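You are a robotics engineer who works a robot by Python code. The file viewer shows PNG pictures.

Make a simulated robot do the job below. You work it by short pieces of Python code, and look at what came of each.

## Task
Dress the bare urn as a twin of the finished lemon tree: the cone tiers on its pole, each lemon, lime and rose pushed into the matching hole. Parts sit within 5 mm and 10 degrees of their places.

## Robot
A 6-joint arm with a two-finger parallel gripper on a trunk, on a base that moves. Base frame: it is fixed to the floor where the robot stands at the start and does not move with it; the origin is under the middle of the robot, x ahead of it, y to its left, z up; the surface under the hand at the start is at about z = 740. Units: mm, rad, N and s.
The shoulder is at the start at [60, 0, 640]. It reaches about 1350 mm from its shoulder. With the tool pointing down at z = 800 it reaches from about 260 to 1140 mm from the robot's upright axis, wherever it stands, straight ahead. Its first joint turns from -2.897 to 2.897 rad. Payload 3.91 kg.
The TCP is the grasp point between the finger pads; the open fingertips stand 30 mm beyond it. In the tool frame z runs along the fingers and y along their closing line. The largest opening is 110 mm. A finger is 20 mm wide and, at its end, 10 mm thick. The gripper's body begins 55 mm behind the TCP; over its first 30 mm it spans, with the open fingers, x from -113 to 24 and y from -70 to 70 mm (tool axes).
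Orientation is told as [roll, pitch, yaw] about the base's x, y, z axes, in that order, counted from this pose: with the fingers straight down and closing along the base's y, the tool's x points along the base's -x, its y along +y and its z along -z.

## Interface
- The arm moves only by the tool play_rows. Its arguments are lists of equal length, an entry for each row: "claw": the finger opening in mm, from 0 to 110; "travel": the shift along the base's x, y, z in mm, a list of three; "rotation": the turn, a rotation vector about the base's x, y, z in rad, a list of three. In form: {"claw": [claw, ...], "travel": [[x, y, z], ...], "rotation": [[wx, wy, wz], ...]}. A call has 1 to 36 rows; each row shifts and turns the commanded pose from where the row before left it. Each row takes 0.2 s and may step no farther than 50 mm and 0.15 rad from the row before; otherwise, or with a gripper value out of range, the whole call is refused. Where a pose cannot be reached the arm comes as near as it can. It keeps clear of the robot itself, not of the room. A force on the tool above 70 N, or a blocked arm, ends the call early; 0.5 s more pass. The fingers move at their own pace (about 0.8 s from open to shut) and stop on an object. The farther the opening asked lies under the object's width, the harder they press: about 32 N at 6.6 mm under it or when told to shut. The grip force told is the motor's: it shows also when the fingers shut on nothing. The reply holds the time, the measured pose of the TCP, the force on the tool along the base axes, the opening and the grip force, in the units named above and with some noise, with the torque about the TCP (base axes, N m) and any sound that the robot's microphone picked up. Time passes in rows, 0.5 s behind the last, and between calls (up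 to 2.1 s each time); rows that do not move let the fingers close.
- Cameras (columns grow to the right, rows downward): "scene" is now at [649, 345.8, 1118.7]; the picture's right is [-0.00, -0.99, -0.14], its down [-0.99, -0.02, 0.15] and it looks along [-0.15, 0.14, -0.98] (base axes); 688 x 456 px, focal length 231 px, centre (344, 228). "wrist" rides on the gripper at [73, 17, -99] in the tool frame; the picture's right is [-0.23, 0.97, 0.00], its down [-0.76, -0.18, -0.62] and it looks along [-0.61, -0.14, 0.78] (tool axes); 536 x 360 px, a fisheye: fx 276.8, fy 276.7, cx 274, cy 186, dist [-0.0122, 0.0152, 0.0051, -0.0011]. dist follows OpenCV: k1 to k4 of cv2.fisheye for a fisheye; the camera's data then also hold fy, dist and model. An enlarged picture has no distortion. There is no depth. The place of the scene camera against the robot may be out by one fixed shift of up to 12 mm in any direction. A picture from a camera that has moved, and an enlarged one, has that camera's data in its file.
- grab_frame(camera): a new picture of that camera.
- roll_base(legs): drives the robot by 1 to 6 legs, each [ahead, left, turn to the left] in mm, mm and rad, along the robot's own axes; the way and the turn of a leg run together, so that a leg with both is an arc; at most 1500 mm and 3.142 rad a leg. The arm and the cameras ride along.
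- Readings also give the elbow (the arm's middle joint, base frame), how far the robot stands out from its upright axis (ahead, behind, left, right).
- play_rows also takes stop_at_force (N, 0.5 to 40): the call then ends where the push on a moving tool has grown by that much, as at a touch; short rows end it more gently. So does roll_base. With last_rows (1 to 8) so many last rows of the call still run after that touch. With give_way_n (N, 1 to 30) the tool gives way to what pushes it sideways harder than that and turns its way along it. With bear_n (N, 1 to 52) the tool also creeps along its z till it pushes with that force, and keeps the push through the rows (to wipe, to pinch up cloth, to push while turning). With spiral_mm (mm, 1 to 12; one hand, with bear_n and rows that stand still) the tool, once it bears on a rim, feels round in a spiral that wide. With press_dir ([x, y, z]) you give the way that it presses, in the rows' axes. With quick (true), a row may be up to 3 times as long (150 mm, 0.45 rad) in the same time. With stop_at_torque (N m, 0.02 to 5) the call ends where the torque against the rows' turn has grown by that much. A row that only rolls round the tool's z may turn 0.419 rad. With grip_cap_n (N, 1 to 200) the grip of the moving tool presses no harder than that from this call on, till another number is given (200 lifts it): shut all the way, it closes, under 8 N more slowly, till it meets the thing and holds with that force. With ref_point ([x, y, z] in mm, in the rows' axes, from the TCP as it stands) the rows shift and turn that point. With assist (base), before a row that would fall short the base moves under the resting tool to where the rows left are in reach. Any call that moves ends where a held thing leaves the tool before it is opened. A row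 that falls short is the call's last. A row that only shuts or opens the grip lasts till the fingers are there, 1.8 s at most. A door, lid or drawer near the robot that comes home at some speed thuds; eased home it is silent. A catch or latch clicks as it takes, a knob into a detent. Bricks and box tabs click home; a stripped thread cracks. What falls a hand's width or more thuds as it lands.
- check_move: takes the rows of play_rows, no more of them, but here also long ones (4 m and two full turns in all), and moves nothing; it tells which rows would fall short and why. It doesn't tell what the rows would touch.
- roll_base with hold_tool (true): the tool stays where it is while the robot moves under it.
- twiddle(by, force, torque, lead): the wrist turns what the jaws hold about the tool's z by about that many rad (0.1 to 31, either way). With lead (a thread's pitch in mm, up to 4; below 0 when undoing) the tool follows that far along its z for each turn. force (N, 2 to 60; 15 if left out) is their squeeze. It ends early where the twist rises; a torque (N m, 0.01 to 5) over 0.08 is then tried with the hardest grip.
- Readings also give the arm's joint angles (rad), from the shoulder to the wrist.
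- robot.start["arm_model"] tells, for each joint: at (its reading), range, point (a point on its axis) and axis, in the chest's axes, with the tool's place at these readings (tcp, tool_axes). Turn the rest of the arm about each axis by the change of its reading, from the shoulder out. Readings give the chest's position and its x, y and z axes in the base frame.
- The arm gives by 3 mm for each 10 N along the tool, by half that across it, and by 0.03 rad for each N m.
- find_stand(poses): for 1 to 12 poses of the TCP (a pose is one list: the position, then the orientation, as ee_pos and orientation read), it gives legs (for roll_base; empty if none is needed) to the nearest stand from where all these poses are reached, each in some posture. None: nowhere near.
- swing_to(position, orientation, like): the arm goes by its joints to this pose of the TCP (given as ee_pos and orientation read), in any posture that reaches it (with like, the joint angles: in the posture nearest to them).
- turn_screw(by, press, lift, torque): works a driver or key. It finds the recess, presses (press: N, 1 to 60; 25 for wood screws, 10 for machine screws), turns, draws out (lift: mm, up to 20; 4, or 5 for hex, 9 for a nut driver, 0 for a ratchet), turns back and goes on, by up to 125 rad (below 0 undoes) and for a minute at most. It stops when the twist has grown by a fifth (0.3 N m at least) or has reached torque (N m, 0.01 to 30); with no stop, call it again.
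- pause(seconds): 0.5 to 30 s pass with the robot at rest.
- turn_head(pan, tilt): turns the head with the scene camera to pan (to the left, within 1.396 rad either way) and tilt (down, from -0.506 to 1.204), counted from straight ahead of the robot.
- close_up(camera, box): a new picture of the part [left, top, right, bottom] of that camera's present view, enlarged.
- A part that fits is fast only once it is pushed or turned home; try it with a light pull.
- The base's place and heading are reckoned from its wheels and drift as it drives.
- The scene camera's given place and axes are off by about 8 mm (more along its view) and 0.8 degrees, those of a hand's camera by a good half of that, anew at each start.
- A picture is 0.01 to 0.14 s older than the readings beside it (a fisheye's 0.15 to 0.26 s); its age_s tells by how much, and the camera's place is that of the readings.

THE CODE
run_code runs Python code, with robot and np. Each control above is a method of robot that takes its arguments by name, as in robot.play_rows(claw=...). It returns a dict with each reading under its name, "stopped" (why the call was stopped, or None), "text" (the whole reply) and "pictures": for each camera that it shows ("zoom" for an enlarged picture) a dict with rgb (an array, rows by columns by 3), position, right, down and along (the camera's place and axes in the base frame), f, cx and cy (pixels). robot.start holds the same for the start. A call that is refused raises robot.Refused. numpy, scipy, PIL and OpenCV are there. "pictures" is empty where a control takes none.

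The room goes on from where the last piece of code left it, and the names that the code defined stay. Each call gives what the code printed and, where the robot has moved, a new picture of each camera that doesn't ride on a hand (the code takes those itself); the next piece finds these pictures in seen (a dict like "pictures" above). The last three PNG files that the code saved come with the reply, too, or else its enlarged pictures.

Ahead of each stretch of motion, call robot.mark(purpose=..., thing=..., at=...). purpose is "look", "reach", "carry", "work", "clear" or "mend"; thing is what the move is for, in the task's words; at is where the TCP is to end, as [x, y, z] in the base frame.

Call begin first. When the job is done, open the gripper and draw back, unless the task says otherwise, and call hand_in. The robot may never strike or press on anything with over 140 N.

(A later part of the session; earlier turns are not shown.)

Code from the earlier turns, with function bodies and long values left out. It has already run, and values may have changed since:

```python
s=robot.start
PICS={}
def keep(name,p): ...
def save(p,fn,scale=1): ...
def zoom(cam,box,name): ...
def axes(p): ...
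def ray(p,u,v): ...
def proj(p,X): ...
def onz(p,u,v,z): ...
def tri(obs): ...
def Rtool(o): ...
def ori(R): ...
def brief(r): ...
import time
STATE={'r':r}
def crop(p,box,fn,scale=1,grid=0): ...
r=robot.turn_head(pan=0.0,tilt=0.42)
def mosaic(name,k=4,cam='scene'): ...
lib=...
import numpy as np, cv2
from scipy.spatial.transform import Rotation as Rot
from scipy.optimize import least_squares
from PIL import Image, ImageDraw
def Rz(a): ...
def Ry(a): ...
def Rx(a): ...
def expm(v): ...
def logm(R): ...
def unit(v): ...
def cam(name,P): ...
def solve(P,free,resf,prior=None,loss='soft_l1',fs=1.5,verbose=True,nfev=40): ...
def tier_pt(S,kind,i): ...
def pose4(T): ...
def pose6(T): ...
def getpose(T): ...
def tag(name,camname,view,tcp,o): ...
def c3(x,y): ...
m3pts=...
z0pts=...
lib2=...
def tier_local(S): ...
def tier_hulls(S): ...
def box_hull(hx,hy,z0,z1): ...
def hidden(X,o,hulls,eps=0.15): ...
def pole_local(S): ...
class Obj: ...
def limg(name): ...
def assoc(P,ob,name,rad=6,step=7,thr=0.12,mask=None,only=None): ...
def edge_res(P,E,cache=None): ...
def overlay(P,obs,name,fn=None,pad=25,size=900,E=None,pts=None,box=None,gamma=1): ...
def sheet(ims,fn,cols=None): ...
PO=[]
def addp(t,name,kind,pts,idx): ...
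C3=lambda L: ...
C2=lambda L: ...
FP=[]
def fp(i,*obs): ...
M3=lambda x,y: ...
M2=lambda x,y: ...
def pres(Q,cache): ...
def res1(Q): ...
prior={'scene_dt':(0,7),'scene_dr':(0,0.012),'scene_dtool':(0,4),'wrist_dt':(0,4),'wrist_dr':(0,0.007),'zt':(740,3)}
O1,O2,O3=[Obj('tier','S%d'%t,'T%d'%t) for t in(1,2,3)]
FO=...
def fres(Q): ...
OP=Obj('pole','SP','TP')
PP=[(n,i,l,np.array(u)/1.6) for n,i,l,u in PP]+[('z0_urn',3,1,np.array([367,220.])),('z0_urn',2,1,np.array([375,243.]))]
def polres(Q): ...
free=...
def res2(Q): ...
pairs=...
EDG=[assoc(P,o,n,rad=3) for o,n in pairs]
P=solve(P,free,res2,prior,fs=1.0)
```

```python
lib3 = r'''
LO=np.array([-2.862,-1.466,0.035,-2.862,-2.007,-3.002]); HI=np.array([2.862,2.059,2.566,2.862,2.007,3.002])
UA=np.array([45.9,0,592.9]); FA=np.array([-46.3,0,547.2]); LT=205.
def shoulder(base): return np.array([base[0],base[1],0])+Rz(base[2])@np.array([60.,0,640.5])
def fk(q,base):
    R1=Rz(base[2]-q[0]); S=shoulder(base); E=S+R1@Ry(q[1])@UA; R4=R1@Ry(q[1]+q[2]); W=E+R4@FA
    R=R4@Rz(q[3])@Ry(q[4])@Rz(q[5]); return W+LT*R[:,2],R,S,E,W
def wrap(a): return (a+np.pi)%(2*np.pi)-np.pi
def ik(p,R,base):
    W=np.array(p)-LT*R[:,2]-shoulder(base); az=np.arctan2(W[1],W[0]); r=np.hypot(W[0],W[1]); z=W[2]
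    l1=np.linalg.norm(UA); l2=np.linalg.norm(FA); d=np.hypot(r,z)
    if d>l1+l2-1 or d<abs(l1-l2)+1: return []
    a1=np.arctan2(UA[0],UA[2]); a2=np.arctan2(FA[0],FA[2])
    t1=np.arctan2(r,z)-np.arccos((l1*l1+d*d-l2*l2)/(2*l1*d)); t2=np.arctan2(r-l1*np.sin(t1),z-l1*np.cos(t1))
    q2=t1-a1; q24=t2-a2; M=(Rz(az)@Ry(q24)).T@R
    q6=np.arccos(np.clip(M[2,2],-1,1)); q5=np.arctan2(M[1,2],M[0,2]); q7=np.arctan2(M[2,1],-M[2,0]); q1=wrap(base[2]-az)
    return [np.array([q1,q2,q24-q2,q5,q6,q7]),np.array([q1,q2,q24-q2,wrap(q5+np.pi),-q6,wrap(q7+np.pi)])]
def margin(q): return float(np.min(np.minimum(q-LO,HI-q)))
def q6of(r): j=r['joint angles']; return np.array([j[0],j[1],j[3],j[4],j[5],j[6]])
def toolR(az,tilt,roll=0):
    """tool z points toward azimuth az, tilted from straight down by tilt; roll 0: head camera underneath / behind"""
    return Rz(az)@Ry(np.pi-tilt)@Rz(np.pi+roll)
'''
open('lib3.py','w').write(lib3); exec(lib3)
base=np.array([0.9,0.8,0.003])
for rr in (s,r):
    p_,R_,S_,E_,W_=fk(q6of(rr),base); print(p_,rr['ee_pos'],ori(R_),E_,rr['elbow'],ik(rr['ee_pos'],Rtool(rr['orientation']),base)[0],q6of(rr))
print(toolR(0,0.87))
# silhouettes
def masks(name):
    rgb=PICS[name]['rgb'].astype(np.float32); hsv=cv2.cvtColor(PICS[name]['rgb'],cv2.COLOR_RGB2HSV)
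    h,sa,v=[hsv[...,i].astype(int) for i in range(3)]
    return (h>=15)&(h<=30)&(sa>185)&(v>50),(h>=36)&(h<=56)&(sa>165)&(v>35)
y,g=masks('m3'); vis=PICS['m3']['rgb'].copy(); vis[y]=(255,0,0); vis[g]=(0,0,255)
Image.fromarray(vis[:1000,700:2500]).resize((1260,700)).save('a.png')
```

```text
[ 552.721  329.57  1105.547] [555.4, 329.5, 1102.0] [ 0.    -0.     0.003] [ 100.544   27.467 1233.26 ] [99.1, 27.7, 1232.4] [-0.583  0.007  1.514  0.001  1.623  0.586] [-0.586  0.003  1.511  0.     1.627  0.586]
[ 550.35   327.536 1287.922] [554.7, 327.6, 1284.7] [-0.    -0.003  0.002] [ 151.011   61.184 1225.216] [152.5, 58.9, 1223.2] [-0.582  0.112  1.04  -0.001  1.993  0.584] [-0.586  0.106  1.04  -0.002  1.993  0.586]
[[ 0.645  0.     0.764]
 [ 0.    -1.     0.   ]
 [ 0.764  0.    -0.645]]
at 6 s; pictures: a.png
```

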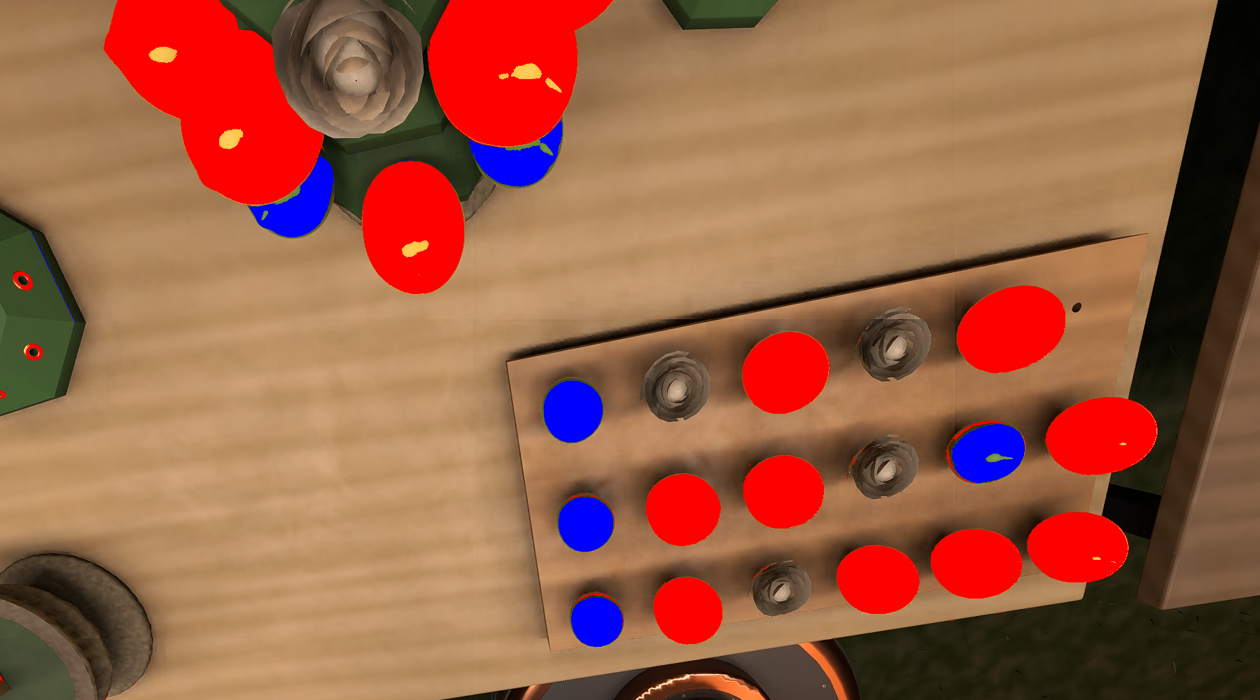

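```python
lib4 = r'''
def frame_of(a):
    a=unit(a); x=np.cross([0,1,0.123],a); x=unit(x); return np.stack([x,np.cross(a,x),a],1)
def ell_contour(c,C,a,r,h,n=48):
    M=frame_of(a)*np.array([r,r,h]); o=np.linalg.solve(M,c['position']-C); d=np.linalg.norm(o)
    F=frame_of(o); t=np.arange(n)*2*np.pi/n
    X=o/d**2+np.sqrt(max(1-1/d**2,1e-6))*(np.cos(t)[:,None]*F[:,0]+np.sin(t)[:,None]*F[:,1])
    return X@M.T+C
def rays(c,U):
    U=np.atleast_2d(U)
    if c.get('model')=='fisheye': return np.array([ray(c,*u)[1] for u in U])
    d=np.stack([(U[:,0]-c['cx'])/c['f'],(U[:,1]-c['cy'])/c['f'],np.ones(len(U))],1)@axes(c).T
    return d/np.linalg.norm(d,axis=1)[:,None]
def ell_dist(c,U,C,a,r,h):
    Mi=np.linalg.inv(frame_of(a)*np.array([r,r,h])); o=Mi@(c['position']-C); D=rays(c,U)@Mi.T; D/=np.linalg.norm(D,axis=1)[:,None]
    return (np.linalg.norm(np.cross(D,o),axis=1)-1)*r*c['f']/np.linalg.norm(c['position']-C)
def find_edges(name,U,N,rad,thr=0.15):
    L=limg(name); H,W=L.shape[:2]; out=[]
    for u,nn in zip(U,N):
        if not(3<u[0]<W-3 and 3<u[1]<H-3): continue
        d=np.array([nn[1],-nn[0]]); s=np.arange(-rad-1,rad+1.01,0.5)
        G=u+s[:,None,None]*nn+np.arange(-1,1.1,1)[None,:,None]*d-0.5
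        pr=cv2.remap(L,G[...,0].astype(np.float32),G[...,1].astype(np.float32),cv2.INTER_LINEAR,borderMode=cv2.BORDER_REPLICATE).mean(1)
        g=np.linalg.norm(pr[2:]-pr[:-2],axis=1); sc=s[1:-1]
        pk=[i for i in range(1,len(g)-1) if g[i]>=g[i-1] and g[i]>g[i+1] and g[i]>thr]
        if not pk: continue
        i=max(pk,key=lambda i:g[i]*np.exp(-.5*(sc[i]/(0.8*rad))**2))
        out.append(u+(sc[i]+0.25*(g[i-1]-g[i+1])/(g[i-1]-2*g[i]+g[i+1]))*nn)
    return np.array(out).reshape(-1,2)
def ell_assoc(P,name,E,rad,others=(),n=48,thr=0.3,keepf=None):
    c=cam(name,P); X=ell_contour(c,*E,n=n)
    if np.min((X-c['position'])@c['along'])<3: return np.zeros((0,2))
    U=proj(c,X); T=np.roll(U,-1,0)-np.roll(U,1,0); T/=np.linalg.norm(T,axis=1)[:,None]; N=np.stack([T[:,1],-T[:,0]],1)
    ok=np.ones(n,bool)
    for O in others:
        if np.linalg.norm(O[0]-c['position'])<np.linalg.norm(E[0]-c['position']): ok&=ell_dist(c,U,*O)>rad*0.7
    if keepf is not None: ok&=keepf(X,U)
    return find_edges(name,U[ok],N[ok],rad,thr)
def draw_ells(P,name,Es,box,size=1200,pts=None,gamma=1):
    c=cam(name,P); box=[int(b) for b in box]; sc=size/max(box[2]-box[0],box[3]-box[1]); im=crop(name,box,None,sc,0)
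    if gamma!=1: im=Image.fromarray((255*(np.array(im)/255)**gamma).astype(np.uint8))
    d=ImageDraw.Draw(im); o=np.array(box[:2])
    for E in Es:
        X=ell_contour(c,*E)
        if np.min((X-c['position'])@c['along'])<3: continue
        U=(proj(c,X)-o)*sc; d.line([tuple(u) for u in U]+[tuple(U[0])],fill=(0,120,255))
    if pts is not None:
        for u in proj(c,pts):
            u=(u-o)*sc; d.line([(u[0]-5,u[1]),(u[0]+5,u[1])],fill='cyan'); d.line([(u[0],u[1]-5),(u[0],u[1]+5)],fill='cyan')
    return im
'''
open('lib4.py','w').write(lib4); exec(lib4)
KIND=[['lime','rose','lemon','rose','lemon',None],['lime','lemon','lemon','rose','lime','lemon'],['lime','lemon','rose','lemon','lemon','lemon']] # row0 = far row, col0 = left
c_=cam('m3',P)
print([onz(c_,*M3(x,y)[1:],800).round(1) for x,y in [(193,400),(219,624),(241,818),(619,324),(1203,673),(1250,450)]])
P['TR']=np.array([566.,254,0.184,75,75]) # slot(0,0) xy, yaw, pitch rows, pitch cols
P['lemon']=np.array([24.,31,805]); P['lime']=np.array([19.,22,796])
def slot(Q,i,j):
    T=Q['TR']; return np.array([T[0],T[1],0])+Rz(T[2])@np.array([-i*T[3],-j*T[4],0])
def trayE(Q,i,j):
    k=Q[KIND[i][j]]; return (slot(Q,i,j)+[0,0,k[2]],np.array([0,0,1.]),k[0],k[1])
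FR=[(i,j) for i in range(3) for j in range(6) if KIND[i][j] in('lemon','lime')]
cen={(0,0):(193,400),(1,0):(219,624),(2,0):(241,818),(0,2):(619,324),(2,5):(1203,673),(1,5):(1250,450),(0,4):(1070,238),(1,4):(1020,483),(2,1):(424,799)}
cen2={(0,0):(172,387),(1,0):(194,649),(0,2):(553,293),(2,5):(1082,571),(1,5):(1035,365),(0,4):(858,208),(1,4):(892,404)}
cen0={(0,0):(205,159),(1,0):(219,277),(2,0):(233,385),(0,2):(472,131),(2,1):(353,392)}
def rs(Q):
    return [proj(cam('m3',Q),trayE(Q,*k)[0])[0]-M3(*v)[1:] for k,v in cen.items()]+[proj(cam('m2',Q),trayE(Q,*k)[0])[0]-M2(*v)[1:] for k,v in cen2.items()]+[proj(cam('z0_tray',Q),trayE(Q,*k)[0])[0]-v for k,v in cen0.items()]
P=solve(P,['TR','lemon','lime'],rs,verbose=False)
for rad in (9,4,2.5):
    SIL=[(n,ij,ell_assoc(P,n,trayE(P,*ij),rad if n!='s1' else rad/2)) for n in('m3','m2','z0_tray','s1') for ij in FR]
    def rs2(Q):
        C={n:cam(n,Q) for n in('m3','m2','z0_tray','s1')}
        return [ell_dist(C[n],U,*trayE(Q,*ij)) for n,ij,U in SIL if len(U)]
    P=solve(P,['TR','lemon','lime'],rs2,verbose=rad==2.5)
draw_ells(P,'m3',[trayE(P,*ij) for ij in FR],[1380,300,2400,980],1400,pts=[slot(P,0,5)+[0,0,770]]).save('a.png')
```

```text
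[array([571.8, 256. , 800. ]), array([487.6, 240.3, 800. ]), array([404., 225., 800.]), array([597.7, 104.7, 800. ]), array([ 468.5, -153.8,  800. ]), array([ 554.3, -137.6,  800. ])]
rms 0.72 n 1223
   TR [571.172 256.373   0.182  84.906  75.104] +- [0.083 0.062 0.    0.071 0.048]
   lemon [ 25.002 -24.983 811.602] +- [0.062 0.3   0.307]
   lime [ 22.414  25.861 802.081] +- [0.044 0.275 0.302]
at 6 s; pictures: a.png
```

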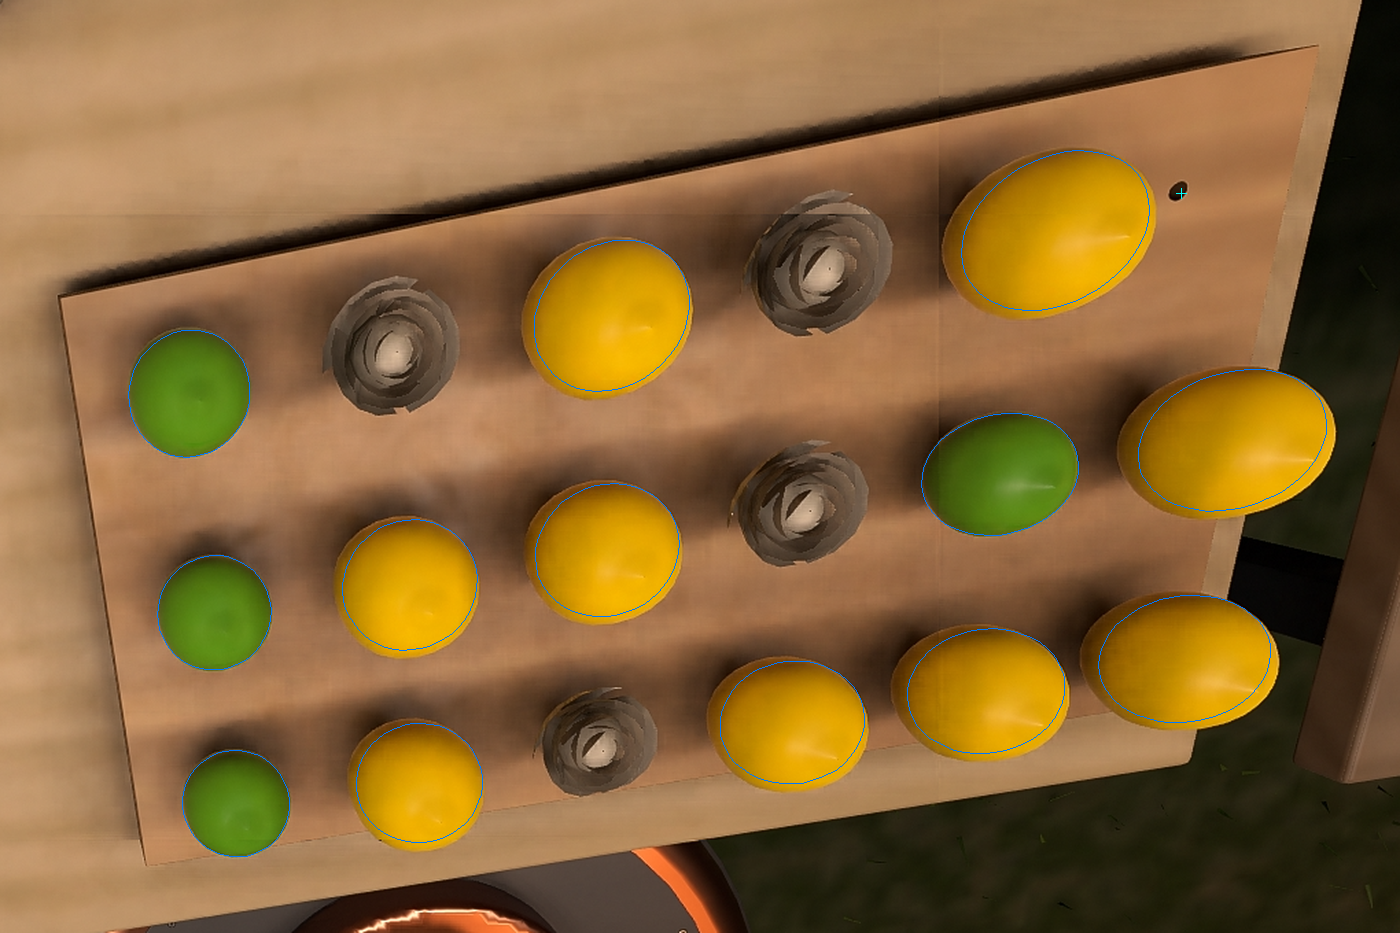

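```python
P['lemon']=np.array([27.5,35,810.])
for rad in (8,4,2.5):
    SIL=[(n,ij,ell_assoc(P,n,trayE(P,*ij),rad if n!='s1' else rad/2)) for n in('m3','m2','z0_tray','s1') for ij in FR]
    P=solve(P,['TR','lemon','lime'],rs2,verbose=rad==2.5)
C={n:cam(n,P) for n in('m3','m2','z0_tray','s1')}
print([(n,ij,ell_dist(C[n],U,*trayE(P,*ij)).mean().round(2)) for n,ij,U in SIL if len(U) and n=='m3'])
# finished tree
P['TF']=np.array([757.,380,851,0.2]); P['el']=0.61; P['dep']=np.array([37.,28,37,248])
def treeE(Q,T=None):
    T=Q['TF'] if T is None else T; out=[]
    for t,ks,S in((0,range(8),Q['S1']),(1,(1,3,5,7),Q['S2'])):
        for k in ks:
            az=T[3]+k*np.pi/4; er=np.array([np.cos(az),np.sin(az),0]); a=er*np.cos(Q['el'])+[0,0,np.sin(Q['el'])]
            kind='lime' if(t==0 and k%2) else 'lemon'; d=Q['dep'][2 if t else k%2]
            out.append((T[:3]+er*S[7]+[0,0,S[8]+t*Q['S1'][5]]+a*d,a,Q[kind][0],Q[kind][1]))
    out.append((T[:3]+[0,0,Q['dep'][3]],np.array([0,0,1.]),Q['lemon'][0],Q['lemon'][1]))
    return out
P['tipl']=40.
TIPS=[('m2',4,(827,1338)),('s0',4,(365,201)),('s1',4,(155,376.5)),('m2',9,(453,1250)),('s0',9,(219.5,145.5)),('m2',10,(1045,1158)),('m2',11,(1008,737)),('m2',6,(1146,964)),('s1',6,(308,205)),('m2',12,(560,777)),('m3',2,(467/.55,38/.55))]
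def rs3(Q):
    E=treeE(Q); return [(proj(cam(n,Q),E[i][0]+E[i][1]*Q['tipl'])[0]-u)/2 for n,i,u in TIPS]+[(Q['TF'][2]-851)/2]
P=solve(P,['TF','el','dep'],rs3,{'dep':(np.array([37.,28,37,248]),np.array([5,5,5,10]))})
sheet([draw_ells(P,'m2',treeE(P),[300,600,1200,1400],750),draw_ells(P,'s1',treeE(P),[0,0,400,400],750)],'a.png')
```

```text
rms 0.73 n 1849
   TR [571.071 256.718   0.181  85.138  74.817] +- [0.072 0.058 0.    0.056 0.039]
   lemon [ 26.34   33.658 809.848] +- [0.041 0.14  0.237]
   lime [ 22.408  26.501 802.073] +- [0.049 0.299 0.263]
[('m3', (0, 0), np.float64(0.03)), ('m3', (0, 2), np.float64(0.23)), ('m3', (0, 4), np.float64(-0.01)), ('m3', (1, 0), np.float64(-0.04)), ('m3', (1, 1), np.float64(0.23)), ('m3', (1, 2), np.float64(0.04)), ('m3', (1, 4), np.float64(0.09)), ('m3', (1, 5), np.float64(0.13)), ('m3', (2, 0), np.float64(-0.17)), ('m3', (2, 1), np.float64(-0.06)), ('m3', (2, 3), np.float64(-0.01)), ('m3', (2, 4), np.float64(-0.09)), ('m3', (2, 5), np.float64(0.12))]
rms 0.464 n 27
   TF [761.728 375.995 850.299   0.181] +- [0.53  0.567 1.965 0.003]
   el 0.6192 +- [0.035]
   dep [ 33.187  28.     33.644 245.779] +- [1.343 5.    1.321 2.329]
at 6 s; pictures: a.png
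```

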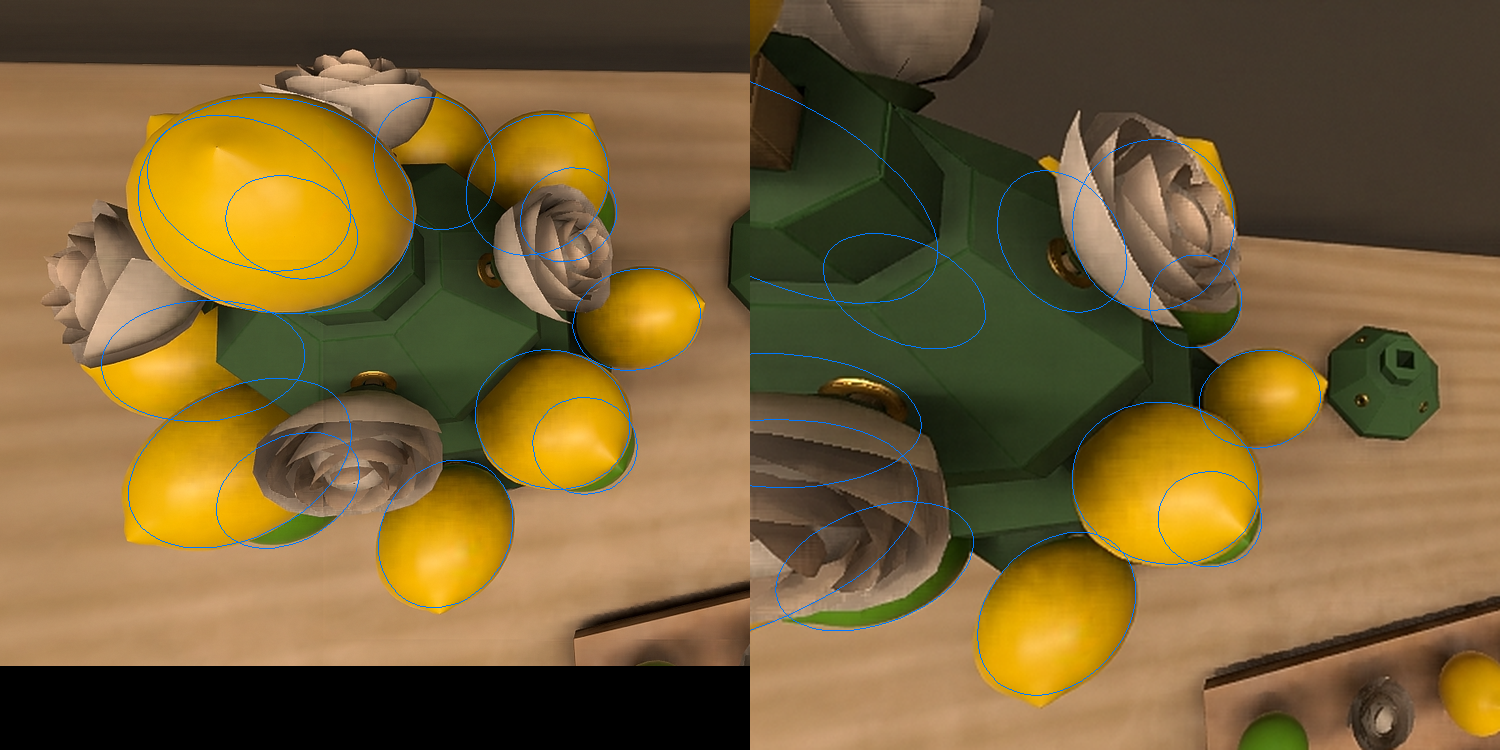

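```python
lib5 = r'''
def boxpts(x,y,z,step=9):
    g=[np.linspace(a,b,max(2,int(np.ceil((b-a)/step))+1)) for a,b in(x,y,z)]
    G=np.stack(np.meshgrid(*g,indexing='ij'),-1).reshape(-1,3)
    on=np.zeros(len(G),bool)
    for k,(a,b) in enumerate((x,y,z)): on|=np.isclose(G[:,k],a)|np.isclose(G[:,k],b)
    return G[on]
HEAD={'W':50,'up':(-15,42),'al':(10,108)}
def head_pts(tilt,pan=0):
    al=np.array([np.sin(tilt),0,np.cos(tilt)]); up=np.array([-np.cos(tilt),0,np.sin(tilt)])
    B=boxpts(HEAD['al'],HEAD['up'],(-HEAD['W'],HEAD['W']),14)
    X=B[:,:1]*al+B[:,1:2]*up+B[:,2:]*np.array([0,1.,0])
    return X@Rx(-pan).T+[-83.4,0,-130.5]
_c=np.stack(np.meshgrid(np.arange(12)*np.pi/6,np.arange(-260,-130,25.)),-1).reshape(-1,2)
_F=np.stack([np.array([0.228,-0.974,0]),np.array([-0.762,-0.179,-0.622]),np.array([-0.606,-0.141,0.783])],1)
BODY=np.concatenate([boxpts((-24,24),(-70,70),(-85,-55),14),boxpts((-42,42),(-75,75),(-135,-90),20),np.stack([52*np.cos(_c[:,0]),52*np.sin(_c[:,0]),_c[:,1]],1)])
WCAM=boxpts((-28,28),(-23,23),(-40,2),12)@_F.T+[73,17,-99]
def finger_pts(op):
    a=np.concatenate([boxpts((-10,10),(op/2,op/2+10),(8,30),5),boxpts((-10,10),(op/2,op/2+16),(-55,6),8)])
    return np.concatenate([a,a*[1,-1,1]])
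def sd_ell(X,E):
    C,a,r,h=E; D=X-C; t=D@a; rho=np.linalg.norm(D-t[:,None]*a,axis=1)
    k0=np.sqrt((rho/r)**2+(t/h)**2); k1=np.sqrt((rho/r**2)**2+(t/h**2)**2)
    d=k0*(k0-1)/np.maximum(k1,1e-9)
    return np.minimum(d,np.linalg.norm(D-a*(h+3),axis=1)-3) if h>30 else d
def sd_rev(X,c,prof):
    r=np.hypot(X[:,0]-c[0],X[:,1]-c[1]); z=X[:,2]-c[2]; pr=np.array(prof,float); d=np.full(len(X),1e9)
    for (r0,z0),(r1,z1) in zip(pr[:-1],pr[1:]):
        t=np.clip(((r-r0)*(r1-r0)+(z-z0)*(z1-z0))/((r1-r0)**2+(z1-z0)**2+1e-9),0,1); d=np.minimum(d,np.hypot(r-r0-t*(r1-r0),z-z0-t*(z1-z0)))
    ins=(z>pr[0,1])&(z<pr[-1,1])&(r<np.interp(z,pr[:,1]+np.arange(len(pr))*1e-4,pr[:,0]))
    return np.where(ins,-d,d)
def tier_prof(S,k=1.05): return [(0,0),(S[0]*k,0),(S[0]*k,S[1]),(S[2]*k,S[3]),(S[4],S[3]),(S[4],S[5]),(0,S[5])]
def sd_box(X,c,yaw,half):
    L=np.abs((X-c)@Rz(yaw))-half
    return np.linalg.norm(np.maximum(L,0),axis=1)+np.minimum(L.max(1),0)
def sd_env(X,env):
    D=[]
    for name,kind,*a in env:
        D.append(sd_ell(X,a[0]) if kind=='e' else sd_rev(X,*a) if kind=='r' else sd_box(X,*a))
    return np.array(D)
def clearance(p,R,op,env,tilt,base=None,q=None,held=None,parts=False,pan=0):
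    groups={'finger':finger_pts(op),'body':BODY,'wcam':WCAM,'head':head_pts(tilt,pan)}
    if held is not None: groups['held']=held
    X=[g@R.T+p for g in groups.values()]; names=list(groups); rad=[0]*len(X)
    if q is not None:
        _,_,S,E,W=fk(q,base); t=np.linspace(0,1,22)[:,None]; d=Rz(base[2]-q[0])@Ry(q[1]+q[2])
        X+=[S+t*(E-S),E-46*d[:,0]+t*(W-E+46*d[:,0])]; names+=['upper','fore']; rad+=[65,55]
    D=sd_env(np.concatenate(X),env); out={}; i=0
    for n,x,r_ in zip(names,X,rad):
        d=D[:,i:i+len(x)].min(1)-r_; i+=len(x); k=int(np.argmin(d)); out[n]=(round(float(d[k]),1),env[k][0])
    if parts: return out
    k=min(out,key=lambda n:out[n][0]); return out[k][0],k,out[k][1]
'''
open('lib5.py','w').write(lib5); exec(lib5)
EL=np.radians(35)
DEP={'lemon':35.,'lime':28.,'rose':24.}
P['rose']=np.array([24.,22,797.])
HOLES=[(0,k,'lime') for k in(1,3,5,7)]+[(0,k,'lemon') for k in(0,2,4,6)]+[(1,k,'lemon') for k in(1,3,5,7)]+[(2,k,'rose') for k in(0,2,4,6)]
def hole(Q,t,k):
    T=Q['TP']; S=Q['S%d'%(t+1)]; az=T[3]+k*np.pi/4; er=np.array([np.cos(az),np.sin(az),0])
    return np.array([T[0],T[1],T[2]+Q['SP'][1]])+er*S[7]+[0,0,34+t*67.8],er*np.cos(EL)+[0,0,np.sin(EL)],az
def holeE(Q,t,k,kind):
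    h,a,az=hole(Q,t,k); return (h+a*DEP[kind],a,Q[kind][0],Q[kind][1])
c_=cam('m3',P); tA=onz(c_,0,1232,742); tB=onz(c_,2245,853,742); print('table edge',tA,tB, onz(c_,252/.55,603/.55,742))
def make_env(Q,tiers=(0,1,2),placed=(),tray=None,loose=()):
    yaw=Q['TR'][2]; T=Q['TP']; s00=slot(Q,0,0); ex=Rz(yaw)[:,0]; ey=Rz(yaw)[:,1]
    env=[('table','b',s00+ex*(400-225)+[0,0,Q['zt']-20],yaw,np.array([400,2500,20.])),
         ('tray','b',s00-ex*85-ey*187.5+[0,0,Q['zt']+15],yaw,np.array([125,230,15.])),
         ('wall','b',s00+ex*700,yaw,np.array([100,3000,3000.])),
         ('model','r',Q['TF'][:3],[(0,-110),(65,-110),(70,0),(125,40),(130,75),(112,150),(90,200),(30,230),(28,270),(0,290)]),
         ('urn','r',T[:3],[(0,0),(65,0),(65,Q['SP'][1]),(0,Q['SP'][1])]),('pole','b',T[:3]+[0,0,Q['SP'][2]/2],T[3],np.array([8,8,Q['SP'][2]/2]))]
    for t in tiers: env.append(('tier%d'%t,'r',T[:3]+[0,0,Q['SP'][1]+67.8*t],tier_prof(Q['S%d'%(t+1)])))
    for t in loose: env.append(('loose%d'%t,'r',Q['T%d'%(t+1)][:3],tier_prof(Q['S%d'%(t+1)])))
    for h in placed: env.append((str(h),'e',holeE(Q,*h)))
    for ij in (tray if tray is not None else []): env.append(('tray%s'%(ij,),'e',trayE(Q,*ij)))
    return env
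ALL=[(i,j) for i in range(3) for j in range(6) if KIND[i][j]]
def insR(az,roll,beta=0): return toolR(az+np.pi,np.pi/2-EL,roll)@Ry(-beta)
def stand(u,v,yaw=None):
    y=P['TR'][2]; p=Rz(y)@np.array([u,v,0]); return np.array([p[0],p[1],y if yaw is None else yaw])
print('urn uv',Rz(-P['TR'][2])@P['TP'][:3],'slot00',Rz(-P['TR'][2])@slot(P,0,0),Rz(-P['TR'][2])@slot(P,2,5),'edge',Rz(-P['TR'][2])@tA)
for u,v in [(0,0),(0,200),(0,400),(0,600),(0,800),(-150,200),(-150,400),(-150,600),(-150,800),(-300,400)]:
    b=stand(u,v); row=[]
    for t in (0,1,2):
        q6s=[]
        for k in range(8):
            h,a,az=hole(P,t,k); m=[]
            for back in (55,125):
                so=ik(h+a*back,insR(az,0),b); m.append(so[0][4] if so else 9)
            q6s.append(round(max(m) if max(m)>1 else min(m),2))
        row.append(q6s)
    print((u,v),np.array(row[0]),np.array(row[1])[1::2],np.array(row[2])[::2])
```

```text
table edge [  63.79  1459.623  742.   ] [ 402.893 -231.1    742.   ] [ 202.399 1020.689  742.   ]
urn uv [490.221 636.297 741.916] slot00 [608.02  149.456   0.   ] [ 437.744 -224.631    0.   ] edge [ 326.127 1424.152  742.   ]
(0, 0) [2.27 9.   2.59 1.88 1.21 0.26 0.8  1.63] [9.   1.94 0.35 1.68] [2.46 9.   1.31 1.  ]
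(0, 200) [2.22 2.43 2.19 1.73 1.15 0.21 1.21 1.77] [2.53 1.79 0.34 1.83] [2.4  2.36 1.24 1.3 ]
(0, 400) [2.22 2.25 2.   1.63 1.07 0.67 1.55 1.94] [2.35 1.69 0.71 2.02] [2.43 2.18 1.14 1.66]
(0, 600) [2.23 2.12 1.84 1.5  0.44 1.45 1.8  2.09] [2.22 1.53 1.47 2.19] [2.46 2.   0.64 1.95]
(0, 800) [2.22 1.97 1.62 1.07 1.08 1.63 1.98 2.22] [2.05 1.08 1.68 2.32] [2.43 1.74 1.14 2.15]
(-150, 200) [2.46 2.74 2.2  1.61 0.79 0.29 1.25 1.88] [9.   1.66 0.37 1.94] [9.   2.37 1.   1.35]
(-150, 400) [2.4  2.37 1.97 1.45 0.55 0.65 1.51 2.02] [2.46 1.5  0.7  2.09] [2.61 2.12 0.68 1.62]
(-150, 600) [2.38 2.19 1.77 1.24 0.24 1.19 1.74 2.17] [2.28 1.28 1.23 2.25] [2.6  1.91 0.48 1.87]
(-150, 800) [2.37 2.03 1.55 0.72 0.52 1.44 1.94 2.33] [2.11 0.76 1.48 2.42] [2.59 1.67 0.66 2.09]
(-300, 400) [9.   9.   1.98 1.33 0.4  0.66 1.52 2.17] [9.   1.37 0.71 2.24] [9.   2.12 0.55 1.64]
at 6 s; pictures: none, as the robot has not moved
```

```python
t0=time.time()
GZ={'lemon':18.,'lime':18.,'rose':20.}  # fruit centre along tool z
HT=0.3
def arm_clear(q,base,env):
    _,_,S,E,W=fk(q,base); t=np.linspace(0,1,22)[:,None]; d=Rz(base[2]-q[0])@Ry(q[1]+q[2])
    D=sd_env(np.concatenate([S+t*(E-S),E-46*d[:,0]+t*(W-E+46*d[:,0])]),env)
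    return min(D[:,:22].min()-65,D[:,22:].min()-55)
OKSET={}
for n,H in enumerate(HOLES):
    env=make_env(P,placed=HOLES[:n]); env=[e for e in env if e[0] not in('wall','tray')]
    h,a,az=hole(P,*H[:2]); L=[]
    for beta in (0,10,20,30,40):
        for roll in range(-180,180,15):
            R=insR(az,np.radians(roll),np.radians(beta)); p=h+a*DEP[H[2]]-R[:,2]*GZ[H[2]]
            c=clearance(p,R,2*P[H[2]][0]+6,env,HT,parts=True)
            if c['finger'][0]>2.5 and min(c[k][0] for k in('body','wcam','head'))>12: L.append((beta,roll,p,R))
    OKSET[H]=(L,env)
    print(H,[(b,sum(1 for x in L if x[0]==b)) for b in(0,10,20,30,40)],[x[1] for x in L if x[0]==0] if n in(0,4,8,12) else '')
print(time.time()-t0)
for u,v in [(0,0),(0,200),(0,300),(0,400),(0,500),(0,600),(-100,300),(-100,500),(-100,600),(50,300),(50,400)]:
    b=stand(u,v); row=[]
    for H in HOLES:
        L,env=OKSET[H]; h,a,az=hole(P,*H[:2]); best=None
        for beta,roll,p,R in L:
            if best is not None and beta>best: break
            s0_,s1_=ik(p,R,b),ik(p+a*60,R,b)
            if not s0_ or not s1_: continue
            q0,q1=s0_[0],s1_[0]
            if min(margin(q0),margin(q1))<0.06 or min(q0[4],q1[4])<0.3 or np.abs(q0-q1).max()>1: continue
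            if min(arm_clear(q0,b,env),arm_clear(q1,b,env))<15: continue
            best=beta
        row.append(best)
    print((u,v),row)
```

```text
(0, 1, 'lime') [(0, 5), (10, 10), (20, 12), (30, 11), (40, 10)] [-30, -15, 0, 15, 30]
(0, 3, 'lime') [(0, 5), (10, 10), (20, 12), (30, 11), (40, 10)] 
(0, 5, 'lime') [(0, 5), (10, 10), (20, 12), (30, 11), (40, 10)] 
(0, 7, 'lime') [(0, 5), (10, 10), (20, 12), (30, 11), (40, 10)] 
(0, 0, 'lemon') [(0, 10), (10, 14), (20, 14), (30, 16), (40, 10)] [-180, -135, -45, -30, -15, 0, 15, 30, 45, 135]
(0, 2, 'lemon') [(0, 10), (10, 14), (20, 14), (30, 16), (40, 10)] 
(0, 4, 'lemon') [(0, 10), (10, 14), (20, 14), (30, 16), (40, 10)] 
(0, 6, 'lemon') [(0, 10), (10, 14), (20, 14), (30, 16), (40, 10)] 
(1, 1, 'lemon') [(0, 10), (10, 10), (20, 10), (30, 10), (40, 10)] [-180, -165, -150, -30, -15, 0, 15, 30, 150, 165]
(1, 3, 'lemon') [(0, 10), (10, 10), (20, 10), (30, 10), (40, 10)] 
(1, 5, 'lemon') [(0, 10), (10, 10), (20, 10), (30, 10), (40, 10)] 
(1, 7, 'lemon') [(0, 10), (10, 10), (20, 10), (30, 10), (40, 10)] 
(2, 0, 'rose') [(0, 24), (10, 24), (20, 24), (30, 24), (40, 24)] [-180, -165, -150, -135, -120, -105, -90, -75, -60, -45, -30, -15, 0, 15, 30, 45, 60, 75, 90, 105, 120, 135, 150, 165]
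(2, 2, 'rose') [(0, 24), (10, 24), (20, 24), (30, 24), (40, 24)] 
(2, 4, 'rose') [(0, 24), (10, 24), (20, 24), (30, 24), (40, 24)] 
(2, 6, 'rose') [(0, 24), (10, 24), (20, 24), (30, 24), (40, 24)] 
4.579463481903076
(0, 0) [None, 0, 10, 0, 20, 30, 0, 0, None, 0, 0, 0, 30, 40, 0, 0]
(0, 200) [30, 0, 10, 0, 20, 20, 0, 0, 40, 0, 0, 0, 30, 30, 0, 0]
(0, 300) [30, 0, 0, 0, 20, 10, 0, 0, 30, 0, 0, 0, 30, 20, 0, 0]
(0, 400) [20, 0, 0, 0, 20, 10, 0, 0, 30, 0, 0, 10, 40, 20, 0, 0]
(0, 500) [20, 0, 0, 10, 20, 0, 10, 0, 30, 0, 0, 20, 40, 10, 0, 0]
(0, 600) [20, 0, 0, 10, 20, 0, 10, 0, 20, 0, 0, 20, 40, 10, 0, 0]
(-100, 300) [30, 0, 0, 0, 30, 10, 0, 0, 40, 0, 0, 10, 40, 20, 0, 0]
(-100, 500) [20, 0, 0, 10, 30, 0, 0, 0, 30, 0, 0, 20, 40, 10, 0, 0]
(-100, 600) [20, 0, 0, 20, 30, 0, 10, 0, 20, 0, 0, 20, 40, 0, 0, 0]
(50, 300) [30, 0, 0, 0, 20, 10, 0, 0, 30, 0, 0, 0, 30, 30, 0, 0]
(50, 400) [20, 0, 10, 0, 20, 10, 0, 0, 30, 0, 0, 10, 30, 20, 0, 0]
at 6 s; pictures: none, as the robot has not moved
```

```python
TH=np.radians(50)
def tier_grasp(T,az,th=TH):
    R=toolR(az,th); tipc=np.array(T[:3])+[0,0,51.8+2.2+10*np.sin(th)]+6.5*np.array([np.cos(az),np.sin(az),0])
    return tipc-30*R[:,2],R
for u,v in [(0,300),(0,400),(-30,450),(0,500)]:
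    b=stand(u,v,0.003); print('stand',u,v,b)
    for t in range(3):
        T=P['T%d'%(t+1)]; env=make_env(P,tiers=range(t),tray=ALL,loose=[x for x in range(3) if x>t])
        G=[];PL=[]
        for k in range(8):
            az=T[3]+k*np.pi/4; p,R=tier_grasp(T,az); so=[ik(p+[0,0,dz],R,b) for dz in(0,80)]
            if all(so) and min(margin(x[0]) for x in so)>0.1 and min(x[0][4] for x in so)>0.3:
                c=clearance(p,R,60,env,0.42,b,so[0][0])
                if c[0]>10: G.append((k,so[0][0],c))
            az=P['TP'][3]+k*np.pi/4; Tp=P['TP'][:3]+[0,0,P['SP'][1]+67.8*t]; p,R=tier_grasp(Tp,az); so=[ik(p+[0,0,dz],R,b) for dz in np.linspace(0,240-67.8*t,5)]
            if all(so) and min(margin(x[0]) for x in so)>0.1 and min(x[0][4] for x in so)>0.3:
                c=clearance(p,R,60,env,0.42,b,so[0][0])
                if c[0]>10: PL.append((k,so[-1][0],so[0][0],c))
        print(' tier',t)
        for g in G: print('   G',g[0],g[1].round(2),g[2])
        for g in PL: print('   P',g[0],g[1].round(2),g[2].round(2),g[3])
```

```text
stand 0 300 [-54.134 295.075   0.003]
 tier 0
   G 0 [-0.67  0.13  2.04 -1.14  0.34 -1.75] (30.1, 'head', 'urn')
   G 1 [-0.45  0.15  2.01  1.17  0.49  1.6 ] (30.9, 'head', 'table')
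   G 3 [-0.4   0.52  1.46  0.67  1.74  0.83] (30.9, 'head', 'table')
   P 0 [-1.1  -0.27  1.78 -0.72  1.11 -2.1 ] [-1.1  -0.24  2.2  -0.96  0.81 -1.69] (10.6, 'wcam', 'pole')
   P 2 [-0.56 -0.2   1.72  0.83  1.34  1.83] [-0.56 -0.16  2.13  0.97  1.06  1.46] (10.6, 'wcam', 'pole')
 tier 1
   G 1 [0.33 0.4  1.65 1.03 0.95 1.42] (30.9, 'head', 'table')
   G 2 [0.34 0.62 1.29 0.8  1.61 1.08] (30.9, 'head', 'table')
   P 0 [-1.1  -0.27  1.78 -0.72  1.11 -2.1 ] [-1.1  -0.27  2.09 -0.87  0.89 -1.83] (22.0, 'finger', 'pole')
   P 1 [-0.79 -0.35  1.84  0.22  0.8   2.85] [-0.79 -0.35  2.15  0.34  0.5   2.71] (18.7, 'finger', 'pole')
   P 2 [-0.56 -0.2   1.72  0.83  1.34  1.83] [-0.56 -0.19  2.03  0.92  1.14  1.58] (22.0, 'finger', 'pole')
   P 7 [-1.17 -0.06  1.59 -0.87  1.73 -1.49] [-1.17 -0.05  1.89 -0.86  1.52 -1.25] (18.7, 'finger', 'pole')
 tier 2
   G 0 [-1.02  0.59  1.35 -0.91  1.33 -1.29] (25.6, 'fore', 'pole')
   G 3 [-0.65  0.48  1.53  1.    0.99  1.46] (31.0, 'head', 'table')
   G 4 [-0.65  0.72  1.13  0.8   1.67  1.12] (31.0, 'head', 'table')
   P 0 [-1.1  -0.27  1.78 -0.72  1.11 -2.1 ] [-1.1  -0.28  1.98 -0.8   0.98 -1.95] (22.0, 'finger', 'pole')
   P 1 [-0.79 -0.35  1.84  0.22  0.8   2.85] [-0.79 -0.36  2.04  0.28  0.62  2.78] (18.7, 'finger', 'pole')
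   P 2 [-0.56 -0.2   1.72  0.83  1.34  1.83] [-0.56 -0.21  1.92  0.88  1.22  1.68] (22.0, 'finger', 'pole')
   P 7 [-1.17 -0.06  1.59 -0.87  1.73 -1.49] [-1.17 -0.06  1.78 -0.86  1.6  -1.35] (18.7, 'finger', 'pole')
stand 0 400 [-72.179 393.434   0.003]
 tier 0
   G 1 [-0.29  0.12  2.05  1.18  0.61  1.49] (30.9, 'head', 'table')
   G 3 [-0.28  0.49  1.51  0.6   1.79  0.73] (30.9, 'head', 'table')
   P 0 [-0.93 -0.4   1.87 -0.63  1.03 -2.28] [-0.93 -0.38  2.3  -0.89  0.7  -1.87] (10.6, 'wcam', 'pole')
   P 2 [-0.35 -0.25  1.76  0.86  1.51  1.7 ] [-0.35 -0.21  2.17  0.94  1.23  1.34] (10.6, 'wcam', 'pole')
 tier 1
   G 1 [0.44 0.49 1.52 0.99 1.05 1.41] (30.9, 'head', 'table')
   G 2 [0.43 0.72 1.12 0.77 1.72 1.07] (30.9, 'head', 'table')
   P 0 [-0.93 -0.4   1.87 -0.63  1.03 -2.28] [-0.93 -0.41  2.19 -0.78  0.79 -2.02] (22.0, 'finger', 'pole')
   P 1 [-0.54 -0.43  1.89  0.44  0.91  2.55] [-0.54 -0.44  2.21  0.6   0.64  2.33] (18.7, 'finger', 'pole')
   P 2 [-0.35 -0.25  1.76  0.86  1.51  1.7 ] [-0.35 -0.24  2.07  0.91  1.31  1.45] (22.0, 'finger', 'pole')
   P 7 [-1.05 -0.19  1.72 -0.87  1.64 -1.57] [-1.05 -0.19  2.02 -0.88  1.44 -1.33] (18.7, 'finger', 'pole')
 tier 2
   G 0 [-0.93  0.47  1.55 -0.95  1.22 -1.27] (31.0, 'head', 'table')
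   G 1 [-0.85  0.29  1.82 -1.09  0.52 -1.7 ] (10.8, 'fore', 'pole')
   G 3 [-0.54  0.42  1.63  1.    1.06  1.36] (25.4, 'fore', 'pole')
   G 4 [-0.55  0.64  1.27  0.76  1.69  1.01] (18.6, 'fore', 'pole')
   P 0 [-0.93 -0.4   1.87 -0.63  1.03 -2.28] [-0.93 -0.41  2.07 -0.71  0.89 -2.14] (22.0, 'finger', 'pole')
   P 1 [-0.54 -0.43  1.89  0.44  0.91  2.55] [-0.54 -0.45  2.09  0.52  0.74  2.44] (18.7, 'finger', 'pole')
   P 2 [-0.35 -0.25  1.76  0.86  1.51  1.7 ] [-0.35 -0.25  1.96  0.88  1.39  1.55] (22.0, 'finger', 'pole')
   P 7 [-1.05 -0.19  1.72 -0.87  1.64 -1.57] [-1.05 -0.2   1.91 -0.87  1.52 -1.43] (18.7, 'finger', 'pole')
stand -30 450 [-110.709  437.2      0.003]
 tier 0
   G 1 [-0.2   0.16  2.    1.15  0.68  1.46] (30.9, 'head', 'table')
   P 0 [-0.76 -0.41  1.88 -0.52  0.95 -2.45] [-0.76 -0.39  2.31 -0.81  0.59 -2.05] (10.6, 'wcam', 'pole')
   P 2 [-0.23 -0.21  1.73  0.87  1.59  1.62] [-0.23 -0.17  2.14  0.92  1.31  1.27] (10.6, 'wcam', 'pole')
 tier 1
   G 1 [0.46 0.58 1.37 0.96 1.11 1.45] (30.9, 'head', 'table')
   P 0 [-0.76 -0.41  1.88 -0.52  0.95 -2.45] [-0.76 -0.42  2.2  -0.68  0.69 -2.2 ] (22.0, 'finger', 'pole')
   P 1 [-0.38 -0.4   1.88  0.57  0.98  2.37] [-0.38 -0.41  2.2   0.73  0.73  2.12] (18.7, 'finger', 'pole')
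   P 2 [-0.23 -0.21  1.73  0.87  1.59  1.62] [-0.23 -0.2   2.04  0.89  1.39  1.37] (22.0, 'finger', 'pole')
   P 7 [-0.93 -0.22  1.74 -0.87  1.55 -1.65] [-0.93 -0.21  2.05 -0.9   1.35 -1.41] (18.7, 'finger', 'pole')
 tier 2
   G 0 [-0.86  0.45  1.57 -0.97  1.17 -1.3 ] (31.0, 'head', 'table')
   G 1 [-0.76  0.28  1.83 -1.07  0.45 -1.76] (26.9, 'fore', 'pole')
   G 7 [-0.83  0.68  1.2  -0.71  1.79 -0.95] (31.0, 'head', 'table')
   P 0 [-0.76 -0.41  1.88 -0.52  0.95 -2.45] [-0.76 -0.43  2.08 -0.6   0.79 -2.32] (22.0, 'finger', 'pole')
   P 1 [-0.38 -0.4   1.88  0.57  0.98  2.37] [-0.38 -0.42  2.08  0.65  0.83  2.24] (18.7, 'finger', 'pole')
   P 2 [-0.23 -0.21  1.73  0.87  1.59  1.62] [-0.23 -0.21  1.92  0.88  1.47  1.47] (22.0, 'finger', 'pole')
   P 7 [-0.93 -0.22  1.74 -0.87  1.55 -1.65] [-0.93 -0.23  1.94 -0.88  1.43 -1.51] (18.7, 'finger', 'pole')
stand 0 500 [-90.223 491.792   0.003]
 tier 0
   G 1 [-0.12  0.11  2.06  1.15  0.74  1.4 ] (30.9, 'head', 'table')
   P 0 [-0.68 -0.5   1.93 -0.44  0.94 -2.56] [-0.68 -0.5   2.37 -0.7   0.56 -2.21] (10.6, 'wcam', 'pole')
   P 2 [-0.12 -0.26  1.77  0.87  1.68  1.55] [-0.12 -0.22  2.18  0.89  1.39  1.21] (10.6, 'wcam', 'pole')
 tier 1
   G 1 [0.53 0.59 1.35 0.95 1.16 1.42] (30.9, 'head', 'table')
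   P 0 [-0.68 -0.5   1.93 -0.44  0.94 -2.56] [-0.68 -0.52  2.26 -0.59  0.67 -2.35] (22.0, 'finger', 'pole')
   P 1 [-0.24 -0.46  1.91  0.64  1.08  2.26] [-0.24 -0.48  2.24  0.78  0.84  2.01] (18.7, 'finger', 'pole')
   P 2 [-0.12 -0.26  1.77  0.87  1.68  1.55] [-0.12 -0.25  2.08  0.87  1.48  1.31] (22.0, 'finger', 'pole')
   P 7 [-0.9  -0.31  1.81 -0.87  1.54 -1.69] [-0.9  -0.31  2.13 -0.9   1.34 -1.45] (18.7, 'finger', 'pole')
 tier 2
   G 0 [-0.84  0.37  1.7  -0.99  1.12 -1.27] (31.0, 'head', 'table')
   G 1 [-0.73  0.21  1.94 -1.12  0.41 -1.73] (31.0, 'head', 'table')
   G 7 [-0.81  0.58  1.37 -0.71  1.72 -0.92] (31.0, 'head', 'table')
   P 0 [-0.68 -0.5   1.93 -0.44  0.94 -2.56] [-0.68 -0.52  2.14 -0.51  0.78 -2.45] (22.0, 'finger', 'pole')
   P 1 [-0.24 -0.46  1.91  0.64  1.08  2.26] [-0.24 -0.48  2.12  0.71  0.93  2.12] (18.7, 'finger', 'pole')
   P 2 [-0.12 -0.26  1.77  0.87  1.68  1.55] [-0.12 -0.26  1.97  0.87  1.56  1.41] (22.0, 'finger', 'pole')
   P 7 [-0.9  -0.31  1.81 -0.87  1.54 -1.69] [-0.9  -0.32  2.01 -0.88  1.42 -1.55] (18.7, 'finger', 'pole')
at 6 s; pictures: none, as the robot has not moved
```

```python
LOG=[]
def note_state(r):
    STATE['r']=r; LOG.append({k:v for k,v in r.items() if k not in('pictures',)}); return r
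robot.mark(purpose='reach',thing='bottom cone tier',at=[482,720,1285])
r=note_state(robot.roll_base(legs=[[-72,393,0]]))
print(r['text'])
def tagnow(name,camname,view):
    r=STATE['r']; tag(name,camname,view,r['ee_pos'],r['orientation']); PICS[name]['open']=r['opening']; PICS[name]['head']=r['head pan, tilt']
def wrist(name,view):
    keep(name,robot.grab_frame(camera='wrist')['pictures']['wrist']); tagnow(name,'wrist',view); return PICS[name]
def scene(name,view):
    keep(name,robot.grab_frame(camera='scene')['pictures']['scene']); tagnow(name,'scene',view); return PICS[name]
def zoomv(name,view,box):
    zoom('scene',box,name); tagnow(name,'scene',view); return PICS[name]
p=mosaic('m4'); tagnow('m4','scene','4'); save(p,'a.png',0.55)
save(wrist('w4','4'),'b.png',2)
```

```text
t: 8.3
ee_pos: [478.6, 725.5, 1284.2]
orientation: [-0.001, 0.002, 0.008]
ft_force: [0.9, 0.8, -0.3]
moment: [-0.03, 0.0, -0.04]
opening: 109.8
finger_force: 0.0
joint angles: [-0.588, 0.106, 0.0, 1.04, -0.002, 1.993, 0.586]
elbow: [74.4, 455.1, 1227.6]
robot x, y, heading: [-76.5, 390.6, 0.008]
stands out: [668.0, 305.0, 398.0, 305.0]
chest position: [-12.2, 394.2, 638.7]
chest axes: [[1.0, 0.0071, -0.0029], [-0.0071, 1.0, -0.0014], [0.0029, 0.0014, 1.0]]
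head pan, tilt: [-0.002, 0.422]
at 8 s; pictures: scene, a.png, b.png
```

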